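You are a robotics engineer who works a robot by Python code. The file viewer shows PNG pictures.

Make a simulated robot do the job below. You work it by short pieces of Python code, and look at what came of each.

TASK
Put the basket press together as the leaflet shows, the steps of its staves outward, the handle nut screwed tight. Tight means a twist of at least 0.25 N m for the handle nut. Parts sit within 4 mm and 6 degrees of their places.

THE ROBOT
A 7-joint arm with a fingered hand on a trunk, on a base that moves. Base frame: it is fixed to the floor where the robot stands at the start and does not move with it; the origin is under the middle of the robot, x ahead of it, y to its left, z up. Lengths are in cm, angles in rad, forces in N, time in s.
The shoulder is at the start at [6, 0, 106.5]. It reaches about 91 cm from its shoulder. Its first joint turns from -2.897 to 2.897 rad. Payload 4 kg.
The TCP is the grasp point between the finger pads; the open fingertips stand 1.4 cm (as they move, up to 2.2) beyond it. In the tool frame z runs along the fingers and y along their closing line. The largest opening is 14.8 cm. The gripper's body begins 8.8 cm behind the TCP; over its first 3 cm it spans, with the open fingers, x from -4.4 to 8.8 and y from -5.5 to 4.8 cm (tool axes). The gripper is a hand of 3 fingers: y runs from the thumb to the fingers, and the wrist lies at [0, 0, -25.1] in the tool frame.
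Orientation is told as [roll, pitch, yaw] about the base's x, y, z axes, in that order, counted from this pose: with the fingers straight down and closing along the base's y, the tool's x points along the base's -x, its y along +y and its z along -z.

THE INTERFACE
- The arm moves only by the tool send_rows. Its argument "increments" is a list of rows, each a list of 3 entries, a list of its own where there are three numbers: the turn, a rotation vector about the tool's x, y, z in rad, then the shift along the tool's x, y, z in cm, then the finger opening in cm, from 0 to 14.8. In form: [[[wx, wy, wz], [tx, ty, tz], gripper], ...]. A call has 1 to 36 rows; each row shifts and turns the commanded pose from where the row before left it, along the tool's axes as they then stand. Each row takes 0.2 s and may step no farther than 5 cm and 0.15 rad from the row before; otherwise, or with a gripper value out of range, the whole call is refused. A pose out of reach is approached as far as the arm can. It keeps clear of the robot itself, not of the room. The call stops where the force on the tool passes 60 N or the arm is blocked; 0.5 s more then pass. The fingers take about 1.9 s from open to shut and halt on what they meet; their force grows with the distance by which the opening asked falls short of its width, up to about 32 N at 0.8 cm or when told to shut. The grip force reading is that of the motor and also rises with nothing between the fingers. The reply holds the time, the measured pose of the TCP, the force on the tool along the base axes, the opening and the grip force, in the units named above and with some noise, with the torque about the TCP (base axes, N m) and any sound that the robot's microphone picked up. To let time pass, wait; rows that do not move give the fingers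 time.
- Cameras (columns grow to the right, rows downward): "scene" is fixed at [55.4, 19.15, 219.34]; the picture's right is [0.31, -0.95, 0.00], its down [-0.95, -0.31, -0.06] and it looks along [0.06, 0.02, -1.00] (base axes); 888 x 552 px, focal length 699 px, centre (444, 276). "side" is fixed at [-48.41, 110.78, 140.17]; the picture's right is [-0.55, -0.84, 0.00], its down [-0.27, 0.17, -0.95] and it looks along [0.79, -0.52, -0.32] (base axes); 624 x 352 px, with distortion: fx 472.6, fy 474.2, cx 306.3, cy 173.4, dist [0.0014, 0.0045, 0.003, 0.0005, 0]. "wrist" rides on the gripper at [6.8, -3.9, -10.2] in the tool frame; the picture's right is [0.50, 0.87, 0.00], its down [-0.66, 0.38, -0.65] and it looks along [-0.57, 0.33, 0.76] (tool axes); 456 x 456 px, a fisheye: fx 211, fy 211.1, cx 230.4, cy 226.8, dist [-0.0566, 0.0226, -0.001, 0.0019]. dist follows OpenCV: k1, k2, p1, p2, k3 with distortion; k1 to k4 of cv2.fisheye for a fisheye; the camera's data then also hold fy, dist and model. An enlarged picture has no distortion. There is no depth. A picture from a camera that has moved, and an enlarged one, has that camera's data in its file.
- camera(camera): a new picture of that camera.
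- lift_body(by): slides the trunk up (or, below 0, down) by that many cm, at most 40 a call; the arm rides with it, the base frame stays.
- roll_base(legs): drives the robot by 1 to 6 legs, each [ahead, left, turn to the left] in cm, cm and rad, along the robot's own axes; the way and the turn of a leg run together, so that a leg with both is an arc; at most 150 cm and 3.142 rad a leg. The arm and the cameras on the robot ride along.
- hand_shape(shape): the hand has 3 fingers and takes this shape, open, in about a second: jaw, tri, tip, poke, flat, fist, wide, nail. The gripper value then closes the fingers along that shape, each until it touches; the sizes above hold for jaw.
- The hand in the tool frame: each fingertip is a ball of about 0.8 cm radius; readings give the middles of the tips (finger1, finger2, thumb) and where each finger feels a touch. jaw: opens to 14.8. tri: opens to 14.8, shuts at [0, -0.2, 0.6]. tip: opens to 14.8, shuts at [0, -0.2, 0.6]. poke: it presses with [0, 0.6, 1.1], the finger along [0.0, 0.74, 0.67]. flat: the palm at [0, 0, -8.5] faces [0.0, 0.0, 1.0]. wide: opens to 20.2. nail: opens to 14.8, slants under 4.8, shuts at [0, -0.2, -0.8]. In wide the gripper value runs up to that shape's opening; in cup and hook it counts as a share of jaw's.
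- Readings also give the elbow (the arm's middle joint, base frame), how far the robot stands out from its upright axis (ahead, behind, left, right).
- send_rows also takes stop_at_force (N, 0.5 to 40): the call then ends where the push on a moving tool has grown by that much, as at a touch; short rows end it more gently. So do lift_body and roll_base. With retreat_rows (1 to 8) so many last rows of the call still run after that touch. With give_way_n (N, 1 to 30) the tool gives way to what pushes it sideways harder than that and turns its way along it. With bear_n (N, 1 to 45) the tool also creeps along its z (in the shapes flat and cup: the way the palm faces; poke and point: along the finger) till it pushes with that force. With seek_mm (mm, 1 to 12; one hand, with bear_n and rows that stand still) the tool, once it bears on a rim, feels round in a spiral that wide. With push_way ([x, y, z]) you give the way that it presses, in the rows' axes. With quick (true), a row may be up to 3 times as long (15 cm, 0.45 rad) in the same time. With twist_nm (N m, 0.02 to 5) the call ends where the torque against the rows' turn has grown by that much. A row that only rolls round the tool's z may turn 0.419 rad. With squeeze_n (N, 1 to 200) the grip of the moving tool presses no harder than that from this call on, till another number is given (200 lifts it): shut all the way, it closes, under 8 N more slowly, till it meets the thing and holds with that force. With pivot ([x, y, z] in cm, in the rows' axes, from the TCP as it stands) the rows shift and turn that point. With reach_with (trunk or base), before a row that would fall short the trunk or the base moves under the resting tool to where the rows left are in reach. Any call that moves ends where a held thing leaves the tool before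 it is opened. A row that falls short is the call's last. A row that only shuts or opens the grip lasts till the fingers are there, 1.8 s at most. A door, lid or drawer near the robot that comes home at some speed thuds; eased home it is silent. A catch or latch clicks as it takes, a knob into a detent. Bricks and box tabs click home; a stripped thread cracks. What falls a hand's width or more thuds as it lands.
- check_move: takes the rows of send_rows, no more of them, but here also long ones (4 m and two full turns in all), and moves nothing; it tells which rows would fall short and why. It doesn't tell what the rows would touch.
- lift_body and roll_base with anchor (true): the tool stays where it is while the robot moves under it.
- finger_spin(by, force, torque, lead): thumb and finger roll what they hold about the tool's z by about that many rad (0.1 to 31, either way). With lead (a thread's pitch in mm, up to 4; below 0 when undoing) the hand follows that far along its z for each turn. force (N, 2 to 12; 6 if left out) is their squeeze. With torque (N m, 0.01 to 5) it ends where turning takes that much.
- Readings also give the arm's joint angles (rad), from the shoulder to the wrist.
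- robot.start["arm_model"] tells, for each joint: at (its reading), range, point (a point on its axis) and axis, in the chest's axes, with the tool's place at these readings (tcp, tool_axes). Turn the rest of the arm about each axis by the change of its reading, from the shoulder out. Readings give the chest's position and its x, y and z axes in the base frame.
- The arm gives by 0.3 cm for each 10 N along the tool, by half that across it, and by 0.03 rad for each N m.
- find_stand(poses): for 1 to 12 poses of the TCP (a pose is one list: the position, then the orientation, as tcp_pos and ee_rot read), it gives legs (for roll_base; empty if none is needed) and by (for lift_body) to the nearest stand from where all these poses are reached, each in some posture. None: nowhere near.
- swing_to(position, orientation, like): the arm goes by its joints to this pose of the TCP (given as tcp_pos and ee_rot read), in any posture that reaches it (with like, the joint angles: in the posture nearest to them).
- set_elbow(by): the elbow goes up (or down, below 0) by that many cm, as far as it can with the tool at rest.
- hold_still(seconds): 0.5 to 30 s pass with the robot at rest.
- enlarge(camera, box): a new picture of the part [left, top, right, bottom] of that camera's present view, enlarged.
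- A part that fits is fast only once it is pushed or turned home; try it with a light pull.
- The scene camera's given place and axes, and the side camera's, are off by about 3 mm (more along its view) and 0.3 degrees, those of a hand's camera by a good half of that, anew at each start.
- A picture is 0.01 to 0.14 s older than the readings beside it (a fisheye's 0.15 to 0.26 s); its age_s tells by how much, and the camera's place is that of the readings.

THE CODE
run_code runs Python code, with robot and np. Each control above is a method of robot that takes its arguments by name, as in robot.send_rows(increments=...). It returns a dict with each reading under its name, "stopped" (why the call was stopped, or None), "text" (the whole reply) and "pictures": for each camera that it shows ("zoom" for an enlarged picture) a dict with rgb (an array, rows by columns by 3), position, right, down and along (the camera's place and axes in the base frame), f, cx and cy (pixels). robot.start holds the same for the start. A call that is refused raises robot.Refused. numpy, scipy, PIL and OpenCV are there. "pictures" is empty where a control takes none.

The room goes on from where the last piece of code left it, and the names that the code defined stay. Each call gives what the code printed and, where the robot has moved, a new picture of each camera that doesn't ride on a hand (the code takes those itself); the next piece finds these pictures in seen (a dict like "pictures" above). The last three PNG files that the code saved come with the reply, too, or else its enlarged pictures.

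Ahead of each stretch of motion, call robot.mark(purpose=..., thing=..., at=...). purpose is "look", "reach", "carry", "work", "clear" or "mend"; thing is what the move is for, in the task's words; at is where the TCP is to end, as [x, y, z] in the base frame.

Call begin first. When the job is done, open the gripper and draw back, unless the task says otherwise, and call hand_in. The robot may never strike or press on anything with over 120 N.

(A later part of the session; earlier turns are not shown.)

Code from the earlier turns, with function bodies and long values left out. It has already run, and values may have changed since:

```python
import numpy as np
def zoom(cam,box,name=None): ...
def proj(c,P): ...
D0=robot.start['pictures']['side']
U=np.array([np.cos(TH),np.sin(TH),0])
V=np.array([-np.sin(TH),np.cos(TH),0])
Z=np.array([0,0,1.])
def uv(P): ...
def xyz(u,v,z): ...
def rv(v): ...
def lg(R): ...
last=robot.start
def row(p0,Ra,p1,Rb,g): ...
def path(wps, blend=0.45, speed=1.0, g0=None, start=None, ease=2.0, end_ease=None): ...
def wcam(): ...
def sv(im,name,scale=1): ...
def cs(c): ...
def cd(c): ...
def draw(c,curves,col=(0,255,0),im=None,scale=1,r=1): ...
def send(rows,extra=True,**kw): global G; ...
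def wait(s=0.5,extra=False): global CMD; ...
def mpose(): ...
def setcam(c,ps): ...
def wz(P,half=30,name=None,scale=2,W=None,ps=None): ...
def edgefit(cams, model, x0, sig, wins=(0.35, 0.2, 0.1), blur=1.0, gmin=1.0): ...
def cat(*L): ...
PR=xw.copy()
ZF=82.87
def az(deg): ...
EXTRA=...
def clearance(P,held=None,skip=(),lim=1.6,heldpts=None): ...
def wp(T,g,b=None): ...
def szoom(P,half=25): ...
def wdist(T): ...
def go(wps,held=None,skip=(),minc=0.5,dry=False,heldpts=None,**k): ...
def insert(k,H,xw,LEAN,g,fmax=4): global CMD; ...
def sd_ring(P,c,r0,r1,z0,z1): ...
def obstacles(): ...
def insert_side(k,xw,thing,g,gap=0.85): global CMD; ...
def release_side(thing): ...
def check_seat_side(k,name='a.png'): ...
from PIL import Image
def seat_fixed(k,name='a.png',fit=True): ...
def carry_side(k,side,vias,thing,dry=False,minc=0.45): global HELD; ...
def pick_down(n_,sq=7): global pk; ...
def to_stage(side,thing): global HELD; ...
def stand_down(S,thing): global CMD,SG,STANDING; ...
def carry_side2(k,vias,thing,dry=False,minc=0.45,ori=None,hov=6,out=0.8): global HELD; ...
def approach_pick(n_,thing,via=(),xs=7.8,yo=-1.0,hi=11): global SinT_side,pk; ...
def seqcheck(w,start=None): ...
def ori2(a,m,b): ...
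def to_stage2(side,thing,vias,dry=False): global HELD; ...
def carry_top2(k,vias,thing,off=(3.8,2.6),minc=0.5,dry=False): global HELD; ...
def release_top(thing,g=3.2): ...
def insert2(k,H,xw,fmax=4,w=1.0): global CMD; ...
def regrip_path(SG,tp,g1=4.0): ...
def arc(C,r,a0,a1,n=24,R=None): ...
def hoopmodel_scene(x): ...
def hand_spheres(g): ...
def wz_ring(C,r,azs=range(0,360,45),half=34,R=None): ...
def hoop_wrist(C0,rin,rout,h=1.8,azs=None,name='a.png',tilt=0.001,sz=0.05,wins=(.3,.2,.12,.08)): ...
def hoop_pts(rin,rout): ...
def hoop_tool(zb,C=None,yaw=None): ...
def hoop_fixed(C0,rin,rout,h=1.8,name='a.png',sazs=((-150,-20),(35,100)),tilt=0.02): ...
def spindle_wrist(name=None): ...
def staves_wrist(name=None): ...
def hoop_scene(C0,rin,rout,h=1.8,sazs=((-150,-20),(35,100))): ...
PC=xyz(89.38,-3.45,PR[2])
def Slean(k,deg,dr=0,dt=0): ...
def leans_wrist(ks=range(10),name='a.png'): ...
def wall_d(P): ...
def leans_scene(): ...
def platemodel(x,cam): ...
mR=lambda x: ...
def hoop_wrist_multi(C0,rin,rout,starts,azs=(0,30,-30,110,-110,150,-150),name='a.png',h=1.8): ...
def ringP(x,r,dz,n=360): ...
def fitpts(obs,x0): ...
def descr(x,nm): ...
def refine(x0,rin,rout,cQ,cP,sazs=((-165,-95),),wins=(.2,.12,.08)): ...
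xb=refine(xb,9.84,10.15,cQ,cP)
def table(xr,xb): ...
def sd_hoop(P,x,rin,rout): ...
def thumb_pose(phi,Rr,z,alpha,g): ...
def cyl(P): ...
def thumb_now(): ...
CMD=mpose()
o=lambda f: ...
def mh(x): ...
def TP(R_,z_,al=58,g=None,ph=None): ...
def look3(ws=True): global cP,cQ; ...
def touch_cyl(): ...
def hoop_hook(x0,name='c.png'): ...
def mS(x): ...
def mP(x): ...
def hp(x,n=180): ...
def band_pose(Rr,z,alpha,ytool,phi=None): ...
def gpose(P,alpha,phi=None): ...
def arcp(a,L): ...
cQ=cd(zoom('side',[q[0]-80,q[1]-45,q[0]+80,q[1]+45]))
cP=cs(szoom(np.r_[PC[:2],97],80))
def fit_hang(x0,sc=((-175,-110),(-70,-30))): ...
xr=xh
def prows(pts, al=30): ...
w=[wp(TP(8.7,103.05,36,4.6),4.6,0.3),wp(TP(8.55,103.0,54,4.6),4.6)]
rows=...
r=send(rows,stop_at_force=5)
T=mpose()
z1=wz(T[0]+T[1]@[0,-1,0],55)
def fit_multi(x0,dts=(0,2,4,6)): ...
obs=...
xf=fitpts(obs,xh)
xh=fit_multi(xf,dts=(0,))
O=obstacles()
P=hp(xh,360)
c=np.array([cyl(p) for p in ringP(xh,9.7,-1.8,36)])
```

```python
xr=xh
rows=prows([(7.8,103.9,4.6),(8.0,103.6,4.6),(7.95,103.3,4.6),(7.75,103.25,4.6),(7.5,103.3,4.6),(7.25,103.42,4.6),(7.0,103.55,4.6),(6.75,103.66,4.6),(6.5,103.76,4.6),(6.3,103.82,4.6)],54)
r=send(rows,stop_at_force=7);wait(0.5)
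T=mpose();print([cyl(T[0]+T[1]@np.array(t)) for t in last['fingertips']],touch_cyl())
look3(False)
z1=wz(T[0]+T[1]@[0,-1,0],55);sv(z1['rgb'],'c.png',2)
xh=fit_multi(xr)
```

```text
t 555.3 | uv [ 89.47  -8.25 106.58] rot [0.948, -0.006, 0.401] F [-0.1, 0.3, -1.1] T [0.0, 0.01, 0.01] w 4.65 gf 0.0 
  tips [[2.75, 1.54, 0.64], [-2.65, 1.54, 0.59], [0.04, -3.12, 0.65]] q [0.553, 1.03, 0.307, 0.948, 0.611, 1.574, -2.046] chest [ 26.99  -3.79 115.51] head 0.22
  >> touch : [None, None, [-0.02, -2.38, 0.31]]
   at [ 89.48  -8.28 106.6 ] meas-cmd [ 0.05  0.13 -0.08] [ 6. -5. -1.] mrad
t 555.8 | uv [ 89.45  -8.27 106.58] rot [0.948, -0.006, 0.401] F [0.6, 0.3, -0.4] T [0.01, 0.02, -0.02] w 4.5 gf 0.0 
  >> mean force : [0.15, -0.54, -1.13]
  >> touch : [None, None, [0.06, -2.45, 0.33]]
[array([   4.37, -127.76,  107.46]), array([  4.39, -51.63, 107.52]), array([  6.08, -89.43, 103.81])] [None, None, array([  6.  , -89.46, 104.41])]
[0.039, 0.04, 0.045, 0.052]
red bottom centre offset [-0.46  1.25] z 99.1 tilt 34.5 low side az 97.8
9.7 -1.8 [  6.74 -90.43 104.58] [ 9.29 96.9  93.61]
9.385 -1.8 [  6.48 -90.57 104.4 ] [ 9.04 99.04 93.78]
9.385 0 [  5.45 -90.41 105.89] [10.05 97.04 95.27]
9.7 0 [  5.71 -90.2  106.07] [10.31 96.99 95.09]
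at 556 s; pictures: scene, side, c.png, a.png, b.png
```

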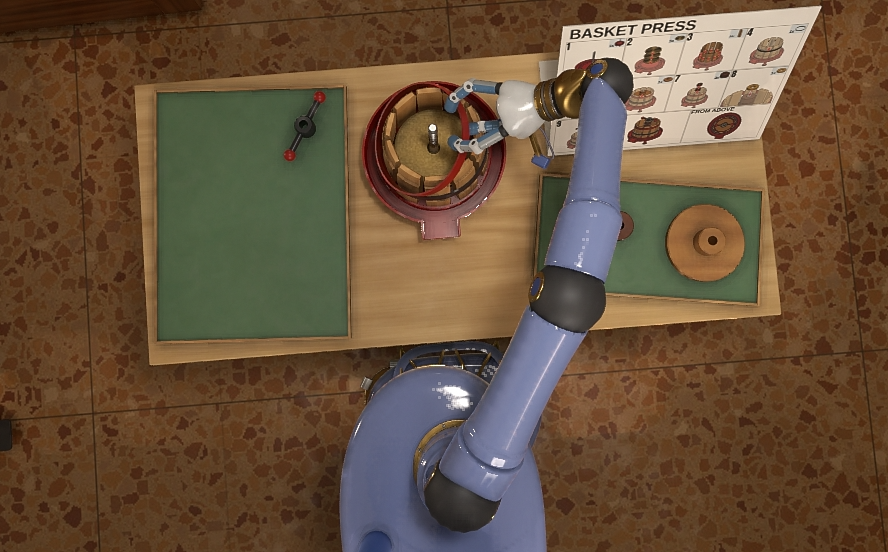

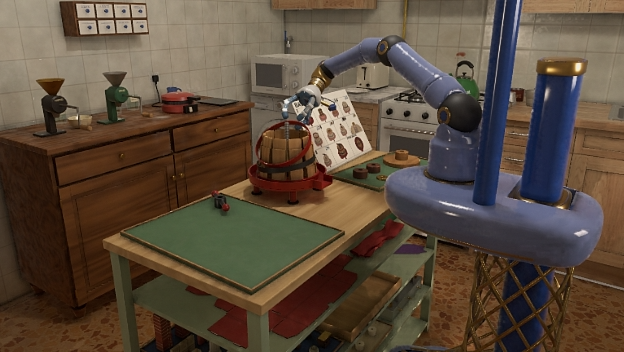

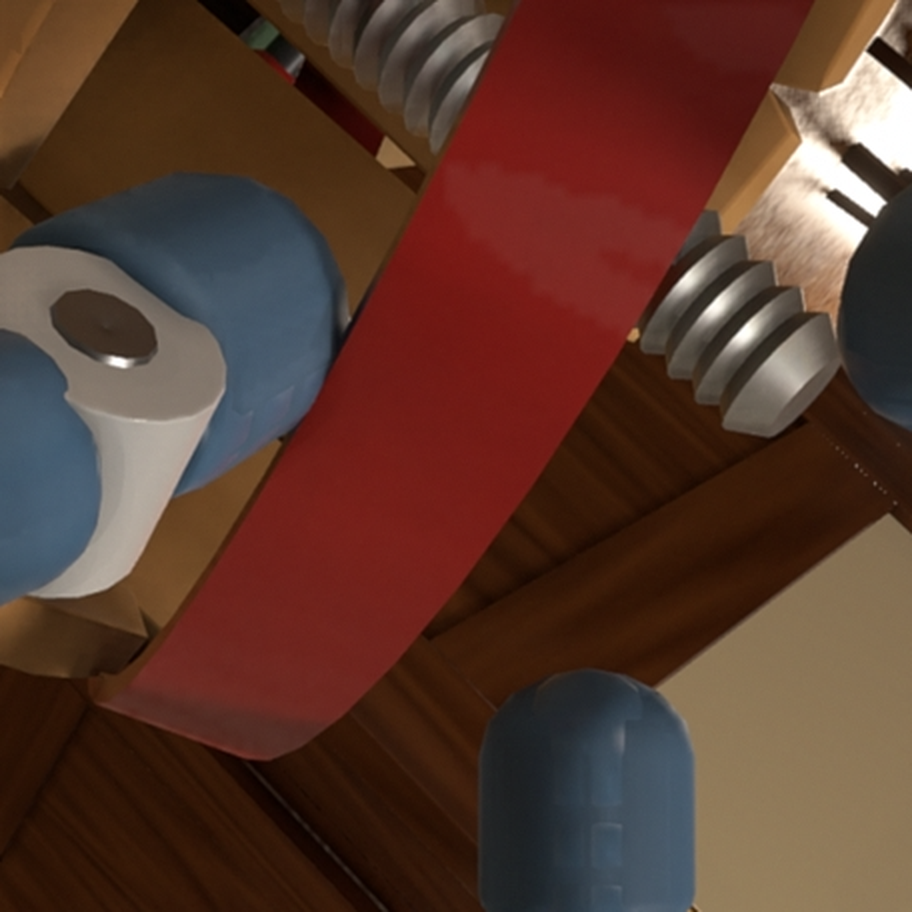

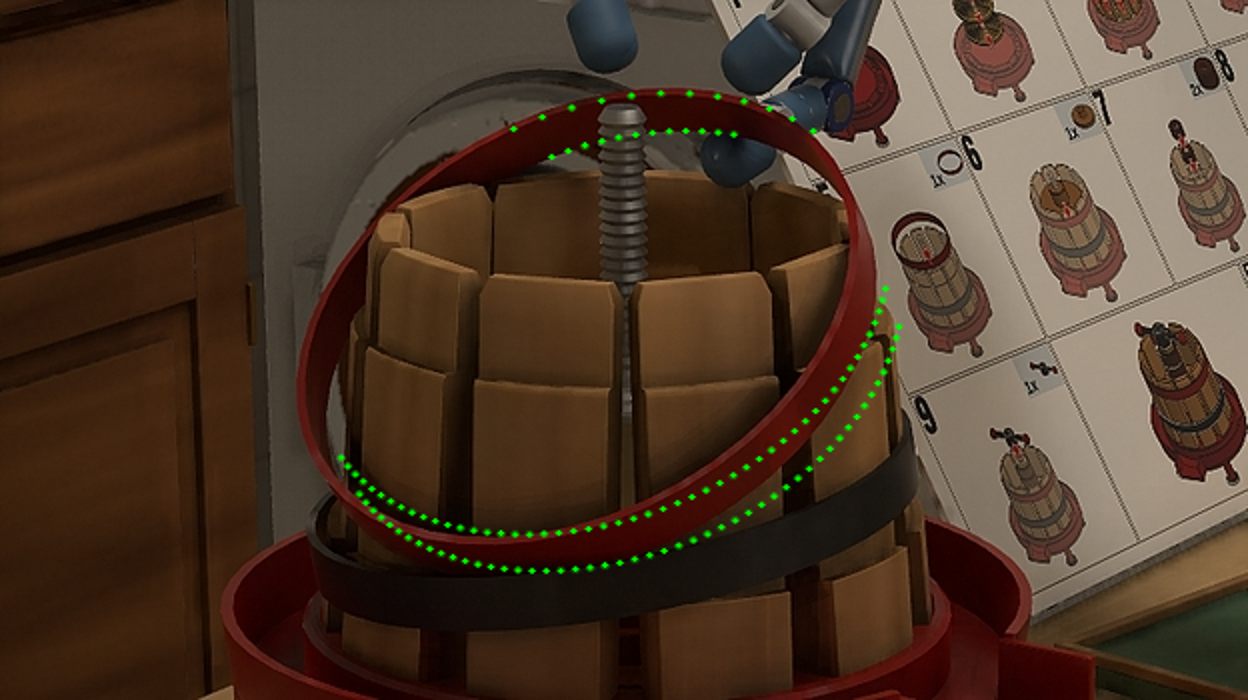

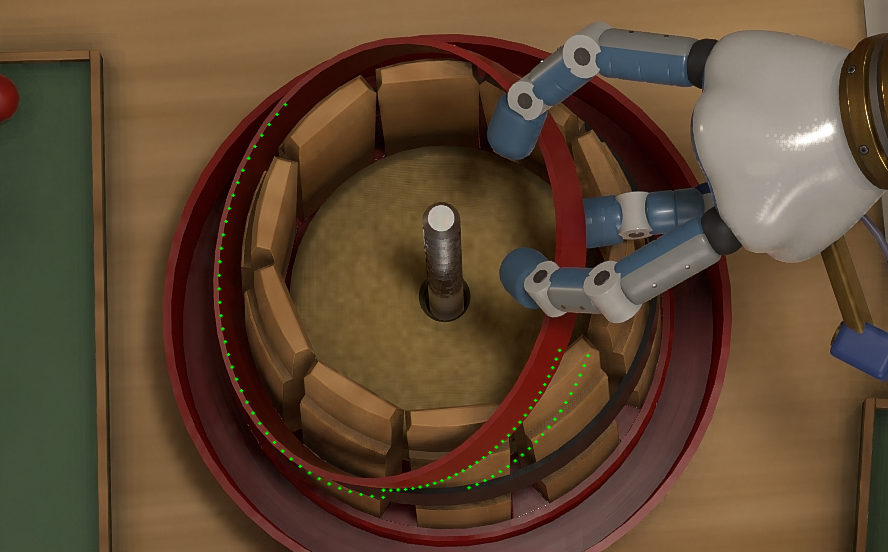

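```python
obs=[(cQ,2,9.70,-1.8,[(480,571),(600,562),(720,505),(810,420),(860,340)]),
     (cQ,2,9.70,0,[(400,530),(500,543),(600,524),(700,470),(800,372)]),
     (cQ,2,9.385,-1.8,[(680,128),(600,138),(520,165)]),
     (cP,1,9.385,0,[(555,220),(545,320),(500,405),(420,468),(350,480),(260,410),(222,330),(222,230)])]
xf=fitpts(obs,xh);descr(xf,'pts')
xh=fit_multi(xf,dts=(0,))
O=obstacles();P=hp(xh,360)
for k in [f'st{i}' for i in range(10)]+['hoopB']:
    d=O[k](P);i=d.argmin();print(k,d[i].round(2),cyl(P[i]))
Pl=np.r_[PC[:2],93.3]+9.8*az(95);q=proj(cd(D0),Pl)[0];c2=cd(zoom('side',[q[0]-26,q[1]-14,q[0]+26,q[1]+15]));sv(c2['rgb'],'c.png',2)
for r_,dz in ((9.84,0),(10.15,0)):
    c=np.array([cyl(p) for p in ringP(xb,r_,dz)]);print([c[np.argmin(abs(c[:,1]-a))] for a in (60,90,120)])
```

```text
res 1.39
pts bottom centre offset [0.06 1.71] z 99.09 tilt 36.2 low side az 91.3
[0.037]
red bottom centre offset [-0.26  1.87] z 99.1 tilt 36.7 low side az 90.1
9.7 -1.8 [  5.91 -89.67 104.89] [ 9.65 89.75 93.31]
9.385 -1.8 [  5.65 -89.75 104.71] [ 9.39 89.8  93.5 ]
9.385 0 [  4.58 -89.73 106.15] [10.47 90.73 94.94]
9.7 0 [  4.83 -89.63 106.34] [10.72 88.88 94.76]
st0 -0.45 [  8.19 -11.76 101.75]
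st1 -0.07 [  7.7  -20.27 102.49]
st2 1.84 [  6.36 -47.93 104.02]
st3 1.88 [   6.48 -129.58  104.21]
st4 0.06 [   8.05 -158.62  102.67]
st5 0.01 [   8.4  -164.12  102.19]
st6 0.57 [  9.92 131.53  94.95]
st7 -0.08 [ 9.43 95.8  93.51]
st8 -0.13 [ 9.38 84.79 93.54]
st9 0.13 [ 9.61 49.44 95.07]
hoopB -0.14 [ 10.03 121.9   94.15]
[array([10.27, 60.25, 92.92]), array([10.15, 90.01, 93.47]), array([  9.91, 120.12,  94.25])]
[array([10.57, 60.28, 92.88]), array([10.46, 90.08, 93.45]), array([ 10.22, 120.22,  94.25])]
at 556 s; pictures: a.png, b.png, c.png
```

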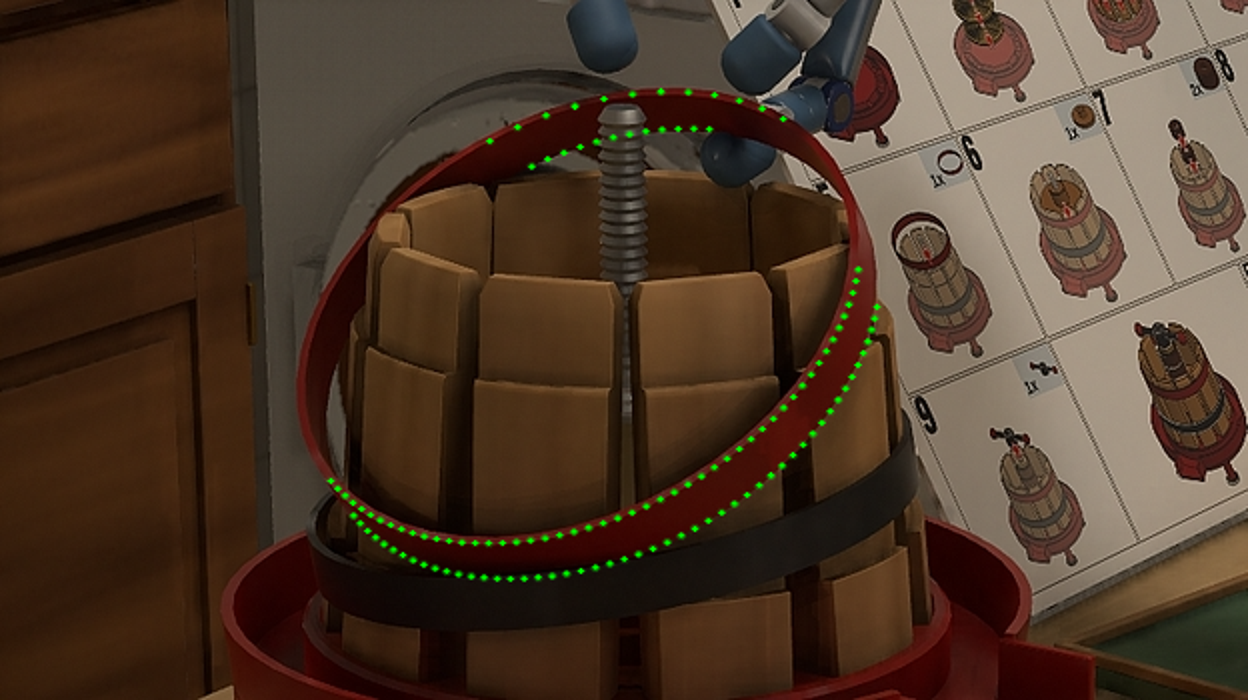

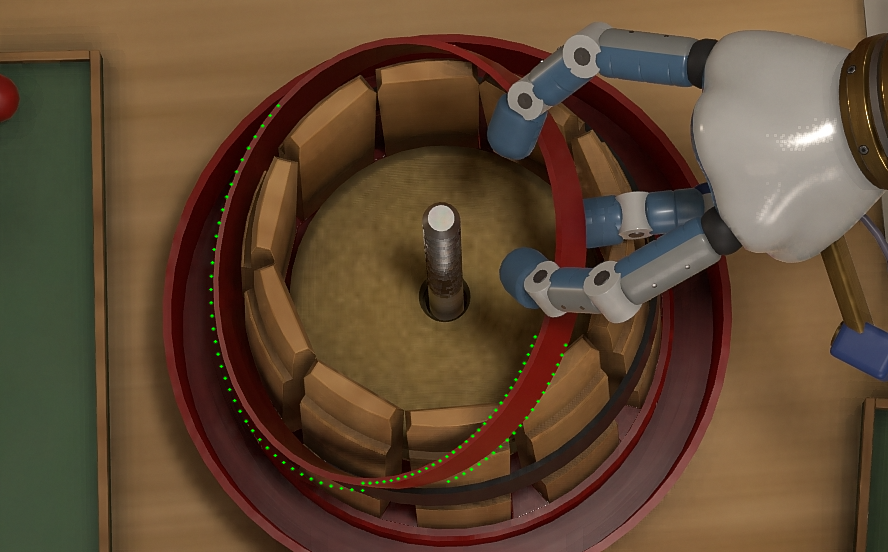

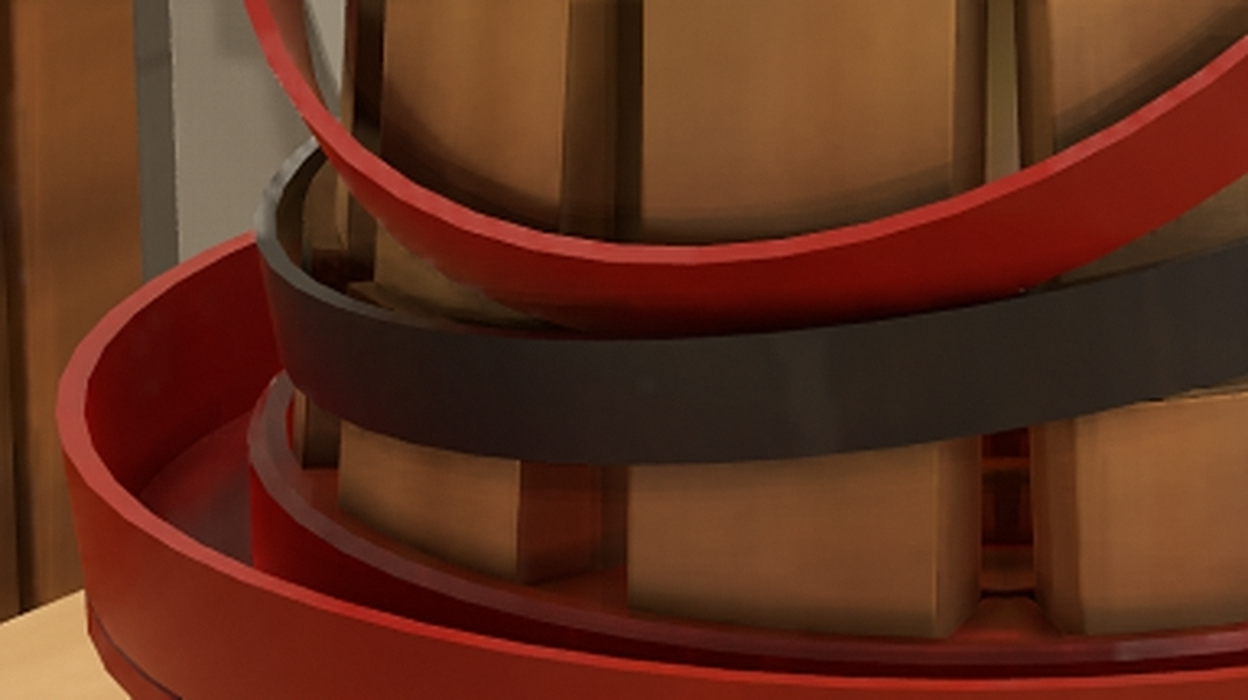

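```python
xr=xf
w=[wp(TP(5.75,103.88,42,4.2),4.2,0.45),wp(TP(5.35,103.95,26,3.2),3.2)]
rows,P=path(w,start=CMD,speed=0.55);print(len(rows),clearance(P[1:],lim=1.3))
p,R=P[-1][:2]
for R_,z_,g_,gc in [(5.3,103.98,2.3,2.3),(5.25,104.0,1.5,1.5),(5.2,104.05,0.8,0.8),(5.2,104.1,0.3,0.0),(5.2,104.1,0.3,0.0)]:
    T=TP(R_,z_,26,g_);rows.append(row(p,R,T[0],T[1],gc));p,R=T
r=send(rows,squeeze_n=7);wait(0.5)
T=mpose();print([cyl(T[0]+T[1]@np.array(t)) for t in last['fingertips']],touch_cyl(),last['fingertips'])
look3(False)
z1=wz(T[0]+T[1]@[0,0,-0.5],50);sv(z1['rgb'],'c.png',2)
```

```text
9 {('hand', 'st2'): (0.04, 0.03), ('hand', 'st3'): (0.06, 0.03), ('hand', 'hoopR'): (-0.35, 1.0)}
t 559.1 | uv [ 89.47  -8.13 105.06] rot [0.451, -0.003, 0.4] F [0.6, -0.9, 0.5] T [0.01, 0.03, 0.02] w 2.49 gf 4.2 
  tips [[1.5, 0.88, 0.42], [-1.52, 0.8, 0.32], [-0.04, -1.86, 0.49]] q [0.349, 0.82, 0.15, 1.122, 0.339, 1.332, -1.918] chest [ 26.99  -3.77 115.51] head 0.22
  >> touch : [[2.29, 0.6, -0.45], None, [0.06, -1.32, 0.03]]
   at [ 89.48  -8.19 105.05] meas-cmd [ 0.05 -0.13 -0.  ] [-2. -3. -2.] mrad
t 559.6 | uv [ 89.47  -8.12 105.04] rot [0.451, -0.001, 0.4] F [-0.7, 0.0, -0.2] T [0.02, 0.02, -0.05] w 2.3 gf 4.0 
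  >> mean force : [-0.09, 0.19, -0.34]
  >> touch : [[2.09, 0.71, -0.49], None, [-0.07, -1.13, -0.05]]
[array([   3.94, -106.7 ,  104.95]), array([  4.13, -71.52, 105.13]), array([  5.97, -88.96, 103.87])] [array([   4.76, -114.85,  105.78]), None, array([  5.76, -88.26, 104.58])] [[1.22, 0.83, 0.49], [-1.22, 0.76, 0.26], [0.0, -1.63, 0.5]]
at 560 s; pictures: scene, side, a.png, b.png, c.png
```

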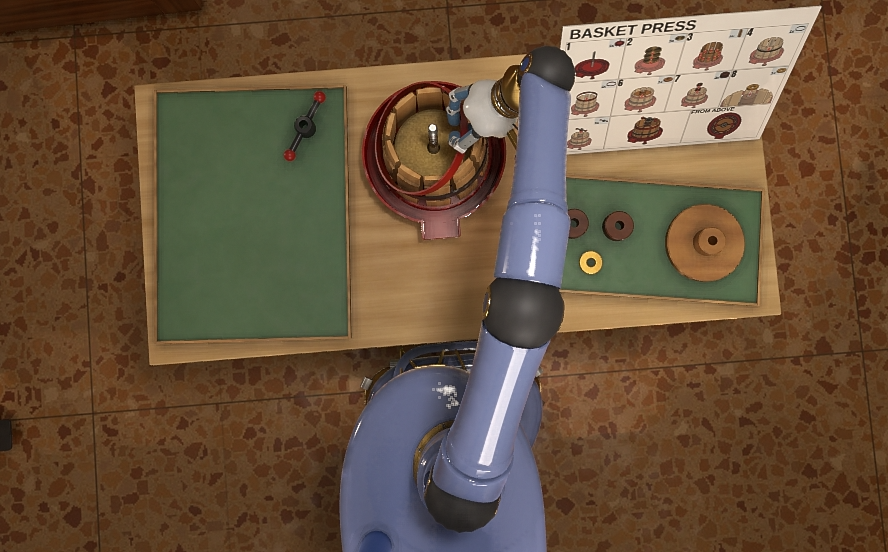

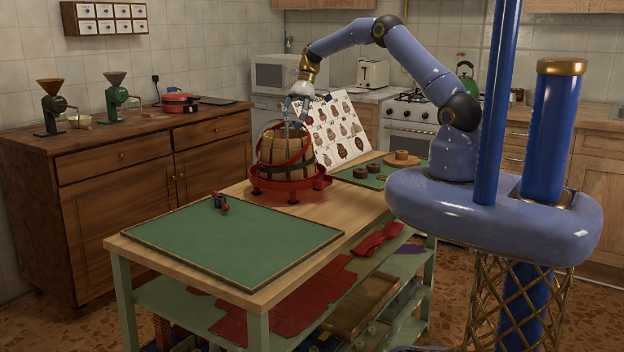

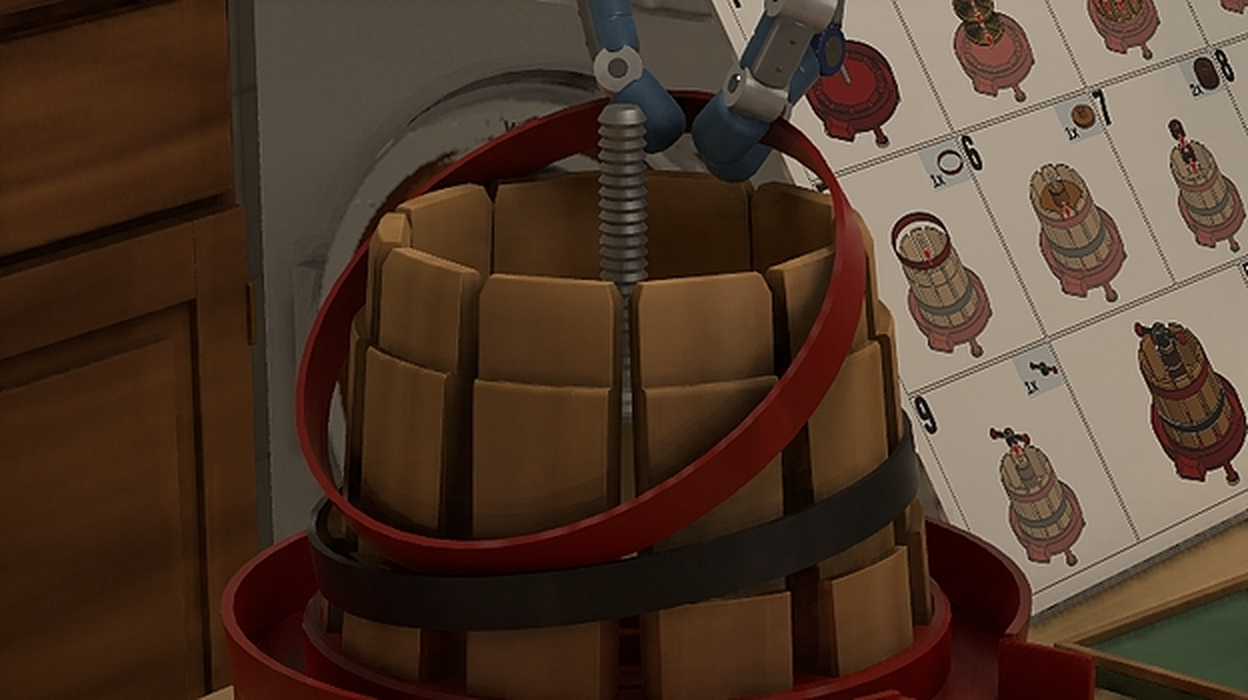

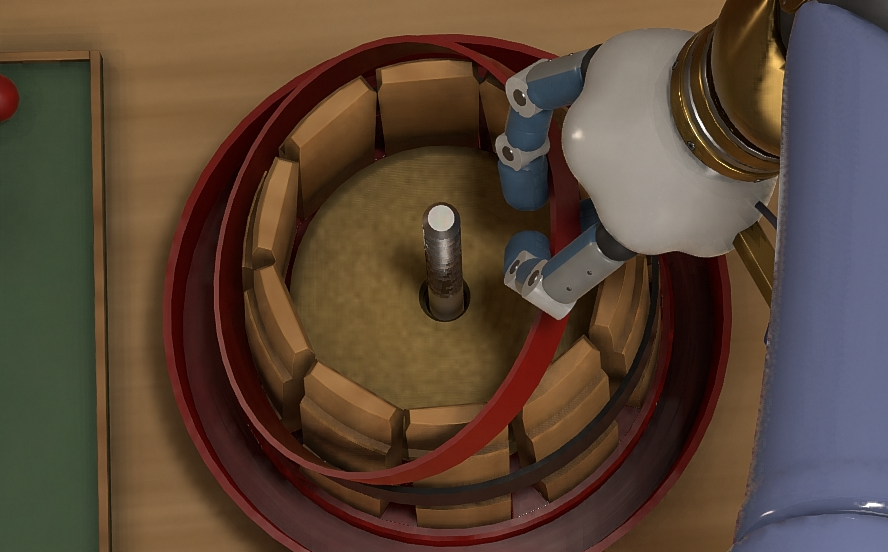

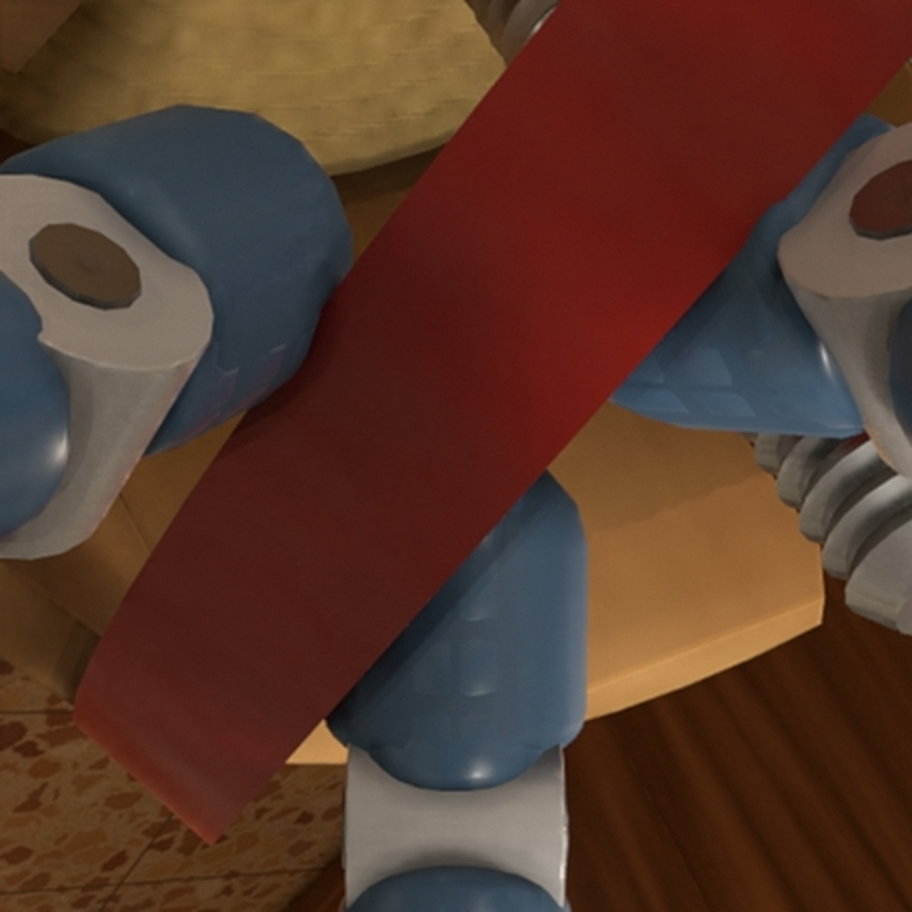

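```python
GP=np.array([0,-1.0,-0.1])
Tn=mpose();gp=Tn[0]+Tn[1]@GP;print(cyl(gp))
def gpose(P,alpha,phi=-89.4):
    R=thumb_pose(phi,0,0,alpha,0)[1];return (np.array(P)-R@GP,R)
Lw=np.r_[PC[:2],93.5]+9.4*az(90.5);e=gp-Lw;e[2]=0;hd=e/np.linalg.norm(e);L0=np.linalg.norm(gp-Lw);a0=np.degrees(np.arcsin((gp-Lw)[2]/L0));print(L0,a0)
W1=[gpose(arcp(a,L),al) for a,L,al in ((43,L0+.6,24),(51,L0+1.1,20),(61,L0+1.4,15),(73,L0+1.7,10),(88,L0+2.0,4))]+[gpose(arcp(88,L0+3.2)+4*V-1*U,0)]
print([wdist(T) for T in W1],[uv(T[0]).round(1) for T in W1])
w=[wp(T,0.0) for T in W1]
robot.mark(purpose='mend',thing='red hoop',at=[float(a) for a in W1[-1][0]])
P=go(w,speed=0.4,dry=True,skip=('hoopR',))
r=go(w,speed=0.4,skip=('hoopR',),minc=0.3)
wait(0.5)
print(touch_cyl(),last['gripper_width'],last['grip_force'],last['fingertips'])
q=proj(cd(D0),PR[:3]+Z*15+V*6)[0];cQ=cd(zoom('side',[q[0]-80,q[1]-45,q[0]+80,q[1]+45]));sv(cQ['rgb'],'a.png',2)
cP=cs(szoom(np.r_[PC[:2],97]+4*V,80));sv(cP['rgb'],'b.png',1);W=wcam();sv(W['rgb'],'c.png',2)
```

```text
[  5.67 -88.95 104.68]
18.765022014969908 36.585385889882446
[59.98, 60.03, 60.19, 60.69, 61.68, 62.25] [array([ 89.5,  -7.3, 107. ]), array([ 89.4,  -5.6, 109.2]), array([ 89.4,  -2.8, 111.3]), array([ 89.4,   1. , 113.1]), array([ 89.3,   6.2, 114.2]), array([ 88.3,  10.2, 115.4])]
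15 rows; near: {'hand-st2': (1.32, 0.02), 'hand-st3': (1.31, 0.02), 'hand-spindle': (1.29, 0.18)}
ok 15 rows
15 rows; near: {'hand-st2': (1.32, 0.02), 'hand-st3': (1.31, 0.02), 'hand-spindle': (1.29, 0.18)}
t 563.1 | uv [ 88.17  10.43 115.38] rot [0.008, 0.006, 0.402] F [-0.4, -0.1, -1.6] T [-0.03, 0.02, 0.02] w 0.93 gf 6.7 
  tips [[0.74, 0.44, 0.35], [-0.61, 0.4, 0.31], [0.03, -0.93, 0.39]] q [-0.22, 0.707, 0.049, 0.92, -0.023, 1.517, -1.318] chest [ 27.01  -3.75 115.42] head 0.22
  >> touch : [None, None, [-0.02, -0.9, -0.64]]
   at [ 88.22  10.36 115.39] meas-cmd [-0.07  0.18  0.03] [ 9.  6. -0.] mrad
t 563.6 | uv [ 88.19  10.4  115.38] rot [0.006, 0.006, 0.402] F [0.9, -0.5, -2.2] T [0.06, 0.03, 0.03] w 0.92 gf 6.7 
  >> mean force : [-0.01, 0.09, -1.96]
  >> touch : [None, None, [-0.09, -0.92, -0.62]]
[None, None, array([ 12.9 ,  94.64, 116.  ])] 0.92 6.7 [[0.74, 0.44, 0.35], [-0.61, 0.4, 0.31], [0.03, -0.93, 0.39]]
at 564 s; pictures: scene, side, a.png, b.png, c.png
```

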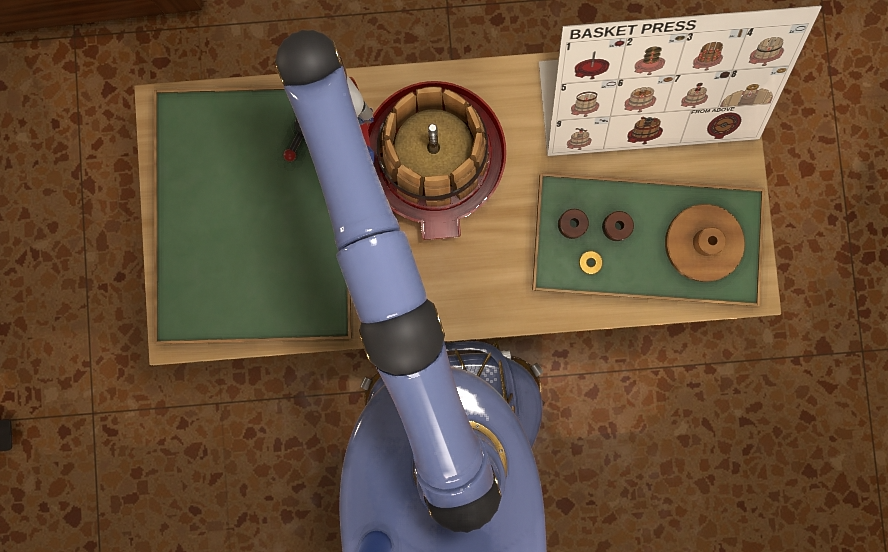

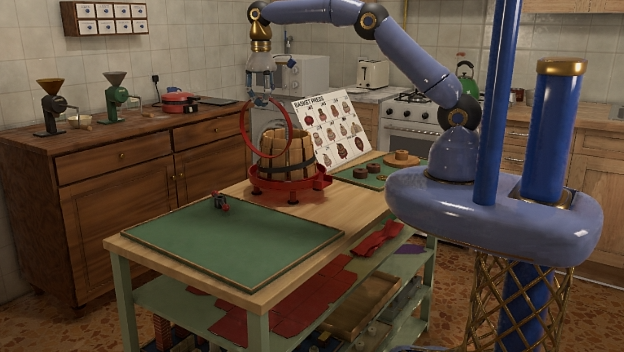

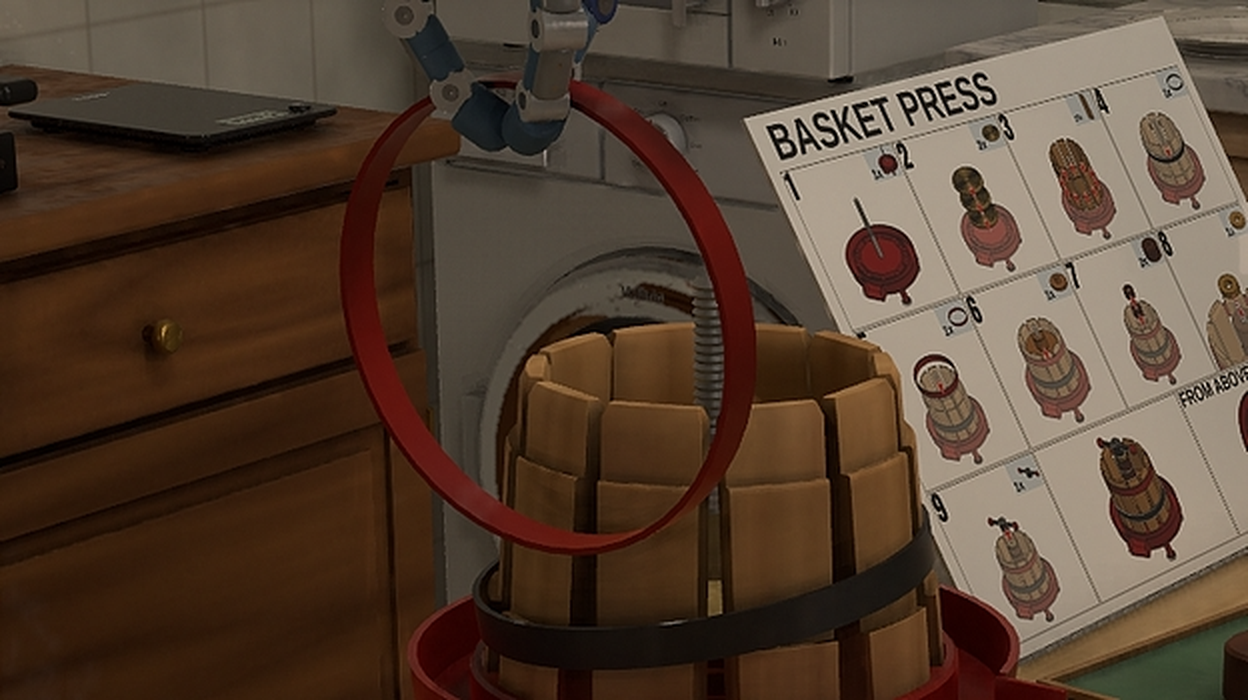

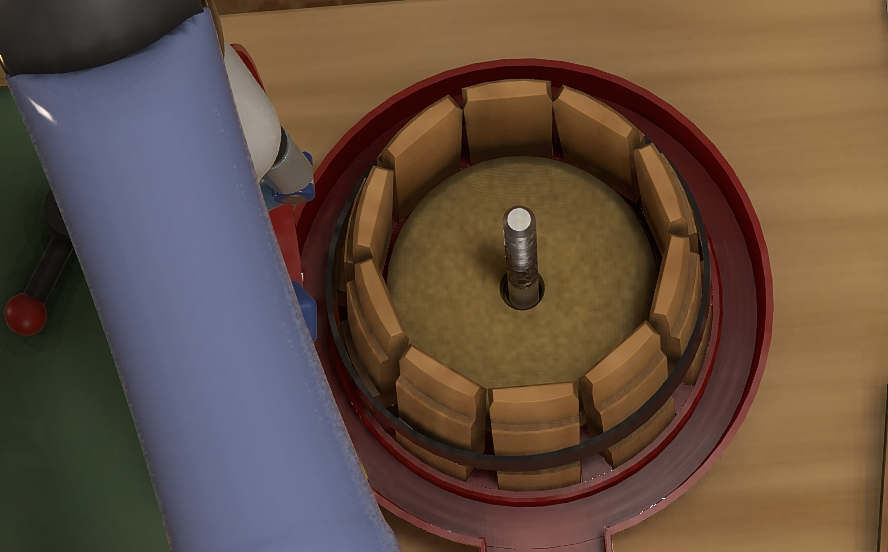

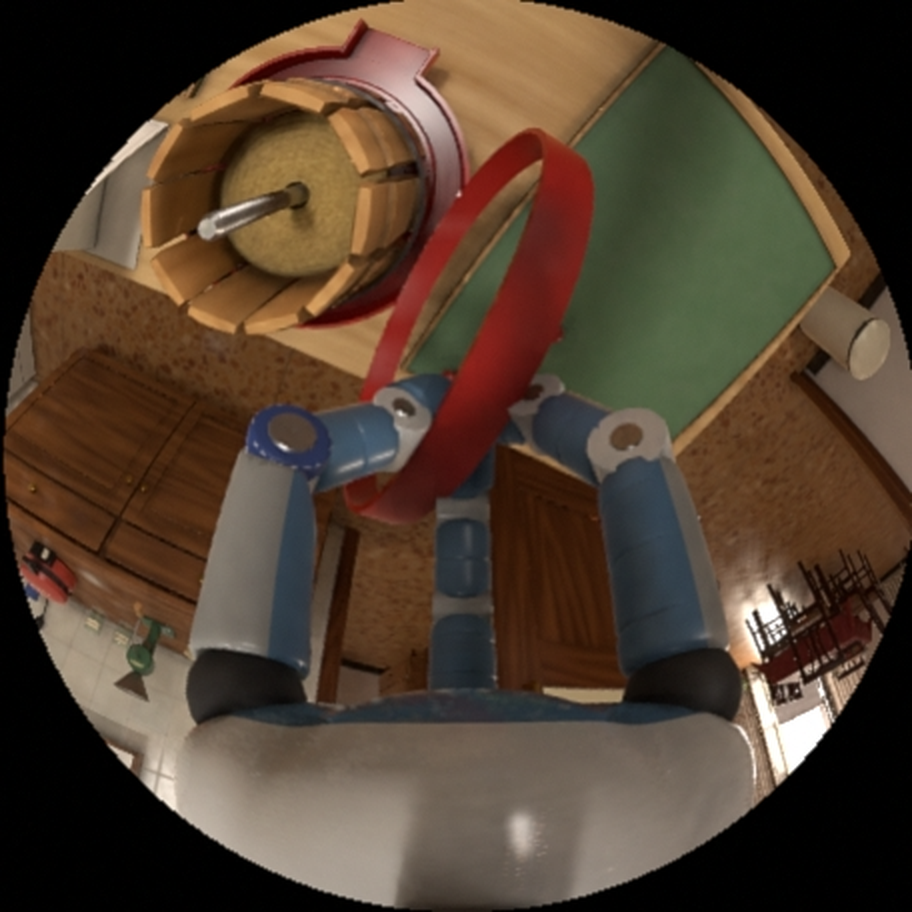

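```python
T=mpose();Wc=setcam(W,T)
# hoop hanging: param by centre + rotation about table axes
def hang_pose(y):
    Rh=rv(Z*y[4])@rv(-U*(np.pi/2+y[3]));return y[:3],Rh     # z axis of hoop = +V for y3=0
def hring(y,r,dz,n=720):
    C,Rh=hang_pose(y);a=np.linspace(0,2*np.pi,n,endpoint=False);return C+dz*Rh[:,2]+r*(np.outer(np.cos(a),Rh[:,0])+np.outer(np.sin(a),Rh[:,1]))
obs=[(cQ,2,9.70,0.9,[(341,270),(356,375),(420,480),(500,537),(580,554),(365,165)]),
     (cQ,2,9.70,-0.9,[(757,345),(745,250),(700,175),(620,103),(740,445)]),
     (cQ,2,9.385,0.9,[(728,345),(714,255),(670,185)]),
     (cQ,2,9.385,-0.9,[(373,260),(386,355),(440,450),(385,175)]),
     (Wc,2,9.70,0.9,[(593,200),(575,290),(545,350)]),(Wc,2,9.70,-0.9,[(532,250),(495,310),(460,375)])]
def res(y):
    return np.array([np.min(np.linalg.norm(proj(c,hring(y,r,dz))-(np.array(p)+.5)/s+.5,axis=1)) for c,s,r,dz,pts in obs for p in pts])
from scipy.optimize import minimize
y0=np.r_[T[0]-8.7*Z,0,0];s=minimize(lambda d:np.sum(np.sqrt(res(y0+d*[1,1,1,.1,.1])**2+1)),np.zeros(5),method='Powell');yh=y0+s.x*[1,1,1,.1,.1]
C,Rh=hang_pose(yh);print(res(yh).round(1),uv(C),uv(Rh[:,2]),np.degrees(yh[3:]))
Pb=hring(yh,9.7,-0.9);print('lowest',uv(Pb[Pb[:,2].argmin()]),'top in tool',T[1].T@(hring(yh,9.385,0)[hring(yh,9.385,0)[:,2].argmax()]-T[0]))
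Image.fromarray(draw(cQ,[hring(yh,9.7,0.9,60),hring(yh,9.7,-0.9,60)])).resize((1248,700)).save('a.png')
print(leans_scene())
```

```text
[1.9 0.4 0.6 0.3 0.4 2.  1.4 1.7 1.  2.3 0.6 0.7 3.7 1.1 1.1 0.5 0.2 0.9 0.4 0.6 2.2 6.4 1.  0.7] [ 88.23   9.35 107.31] [-0.04  1.   -0.06] [3.62 2.57]
lowest [88.29  7.84 97.69] top in tool [ 0.04 -0.38 -1.3 ]
[2.8, 2.9, 4.4, 4.4, 4.2, 4.4, 4.0, 4.0, 3.4, 2.9]
at 564 s; pictures: a.png
```

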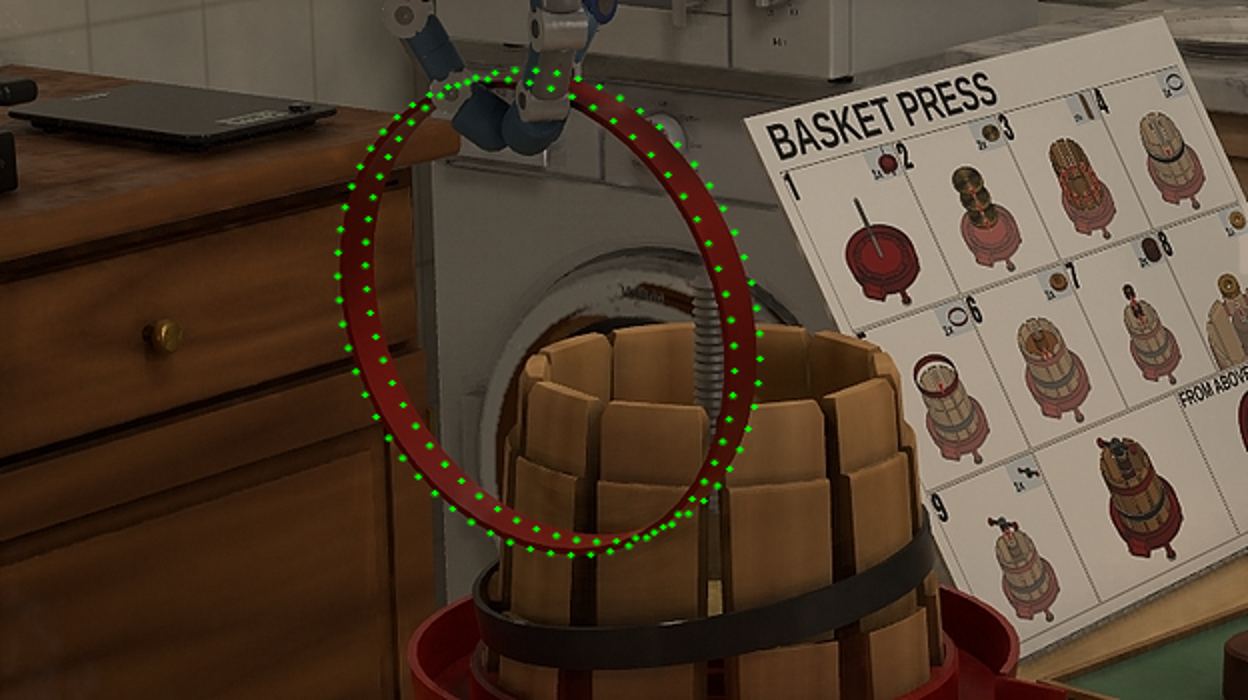

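```python
EXTRA.pop('hoopR',None)
GP=np.array([0,-0.95,-0.4])
Lw=xyz(72,37.3,ZF);hd=-V
Wl=[gpose(xyz(80,22,114),0),gpose(xyz(73,37,106),0),gpose(arcp(90,19.3),2),gpose(arcp(80,18.85),6),gpose(arcp(65,18.85),12),gpose(arcp(50,18.9),20),gpose(arcp(35,18.95),26),gpose(arcp(20,19.0),28),gpose(arcp(10,19.0),24),gpose(arcp(5.3,19.0),18)]
print([wdist(T) for T in Wl],[uv(T[0]).round(1) for T in Wl])
w=[wp(T,0.0) for T in Wl]
P=go(w,speed=0.55,dry=True)
robot.mark(purpose='mend',thing='red hoop',at=[float(a) for a in Wl[-1][0]])
r=go(w,speed=0.55,minc=0.0)
wait(0.5)
print(touch_cyl(),last['gripper_width'],last['grip_force'],last['fingertips'])
Pq=xyz(72,27,84);q=proj(cd(D0),Pq)[0];c2=cd(zoom('side',[q[0]-60,q[1]-44,q[0]+60,q[1]+24]));sv(c2['rgb'],'a.png',2)
W=wcam();sv(W['rgb'],'c.png',2)
```

```text
[58.84, 59.75, 57.82, 54.23, 49.36, 44.85, 42.09, 41.21, 41.72, 42.57] [array([ 80. ,  22.9, 113.6]), array([ 73. ,  37.9, 105.6]), array([ 72. ,  38.3, 101.8]), array([ 72. ,  35. , 101.1]), array([72. , 30.3, 99.8]), array([72. , 26.2, 97.3]), array([72. , 22.8, 93.8]), array([72. , 20.5, 89.5]), array([72. , 19.6, 86.2]), array([72. , 19.4, 84.5])]
29 rows; near: {'hand-trayL': (0.05, 1.0), 'hand-wall': (0.41, 1.0), 'hand-table': (0.97, 1.0)}
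ok 29 rows
29 rows; near: {'hand-trayL': (0.05, 1.0), 'hand-wall': (0.41, 1.0), 'hand-table': (0.97, 1.0)}
t 568.3 | uv [72.09 30.34 99.43] rot [0.223, -0.007, 0.398] F [-0.8, -0.6, 0.2] T [0.03, 0.02, 0.0] w 0.31 gf 6.9 | STOP: stopped in row 21: the held thing left the tool; the commanded pose is now the measured one
  tips [[0.62, 0.35, 0.55], [-0.5, 0.22, 0.5], [0.06, -1.02, 0.51]] q [-0.473, 0.576, 0.208, 1.698, 0.094, 0.74, -1.0] chest [ 26.98  -3.73 115.41] head 0.22
t 568.8 | uv [71.94 30.34 99.43] rot [0.223, -0.007, 0.398] F [-0.2, 0.4, -0.5] T [0.0, 0.01, 0.04] w 0.27 gf 7.3 
  >> mean force : [0.42, -0.37, -0.06]
None 0.27 7.3 [[0.63, 0.18, 0.62], [-0.5, 0.22, 0.5], [0.01, -0.9, 0.49]]
at 569 s; pictures: scene, side, a.png, c.png
```

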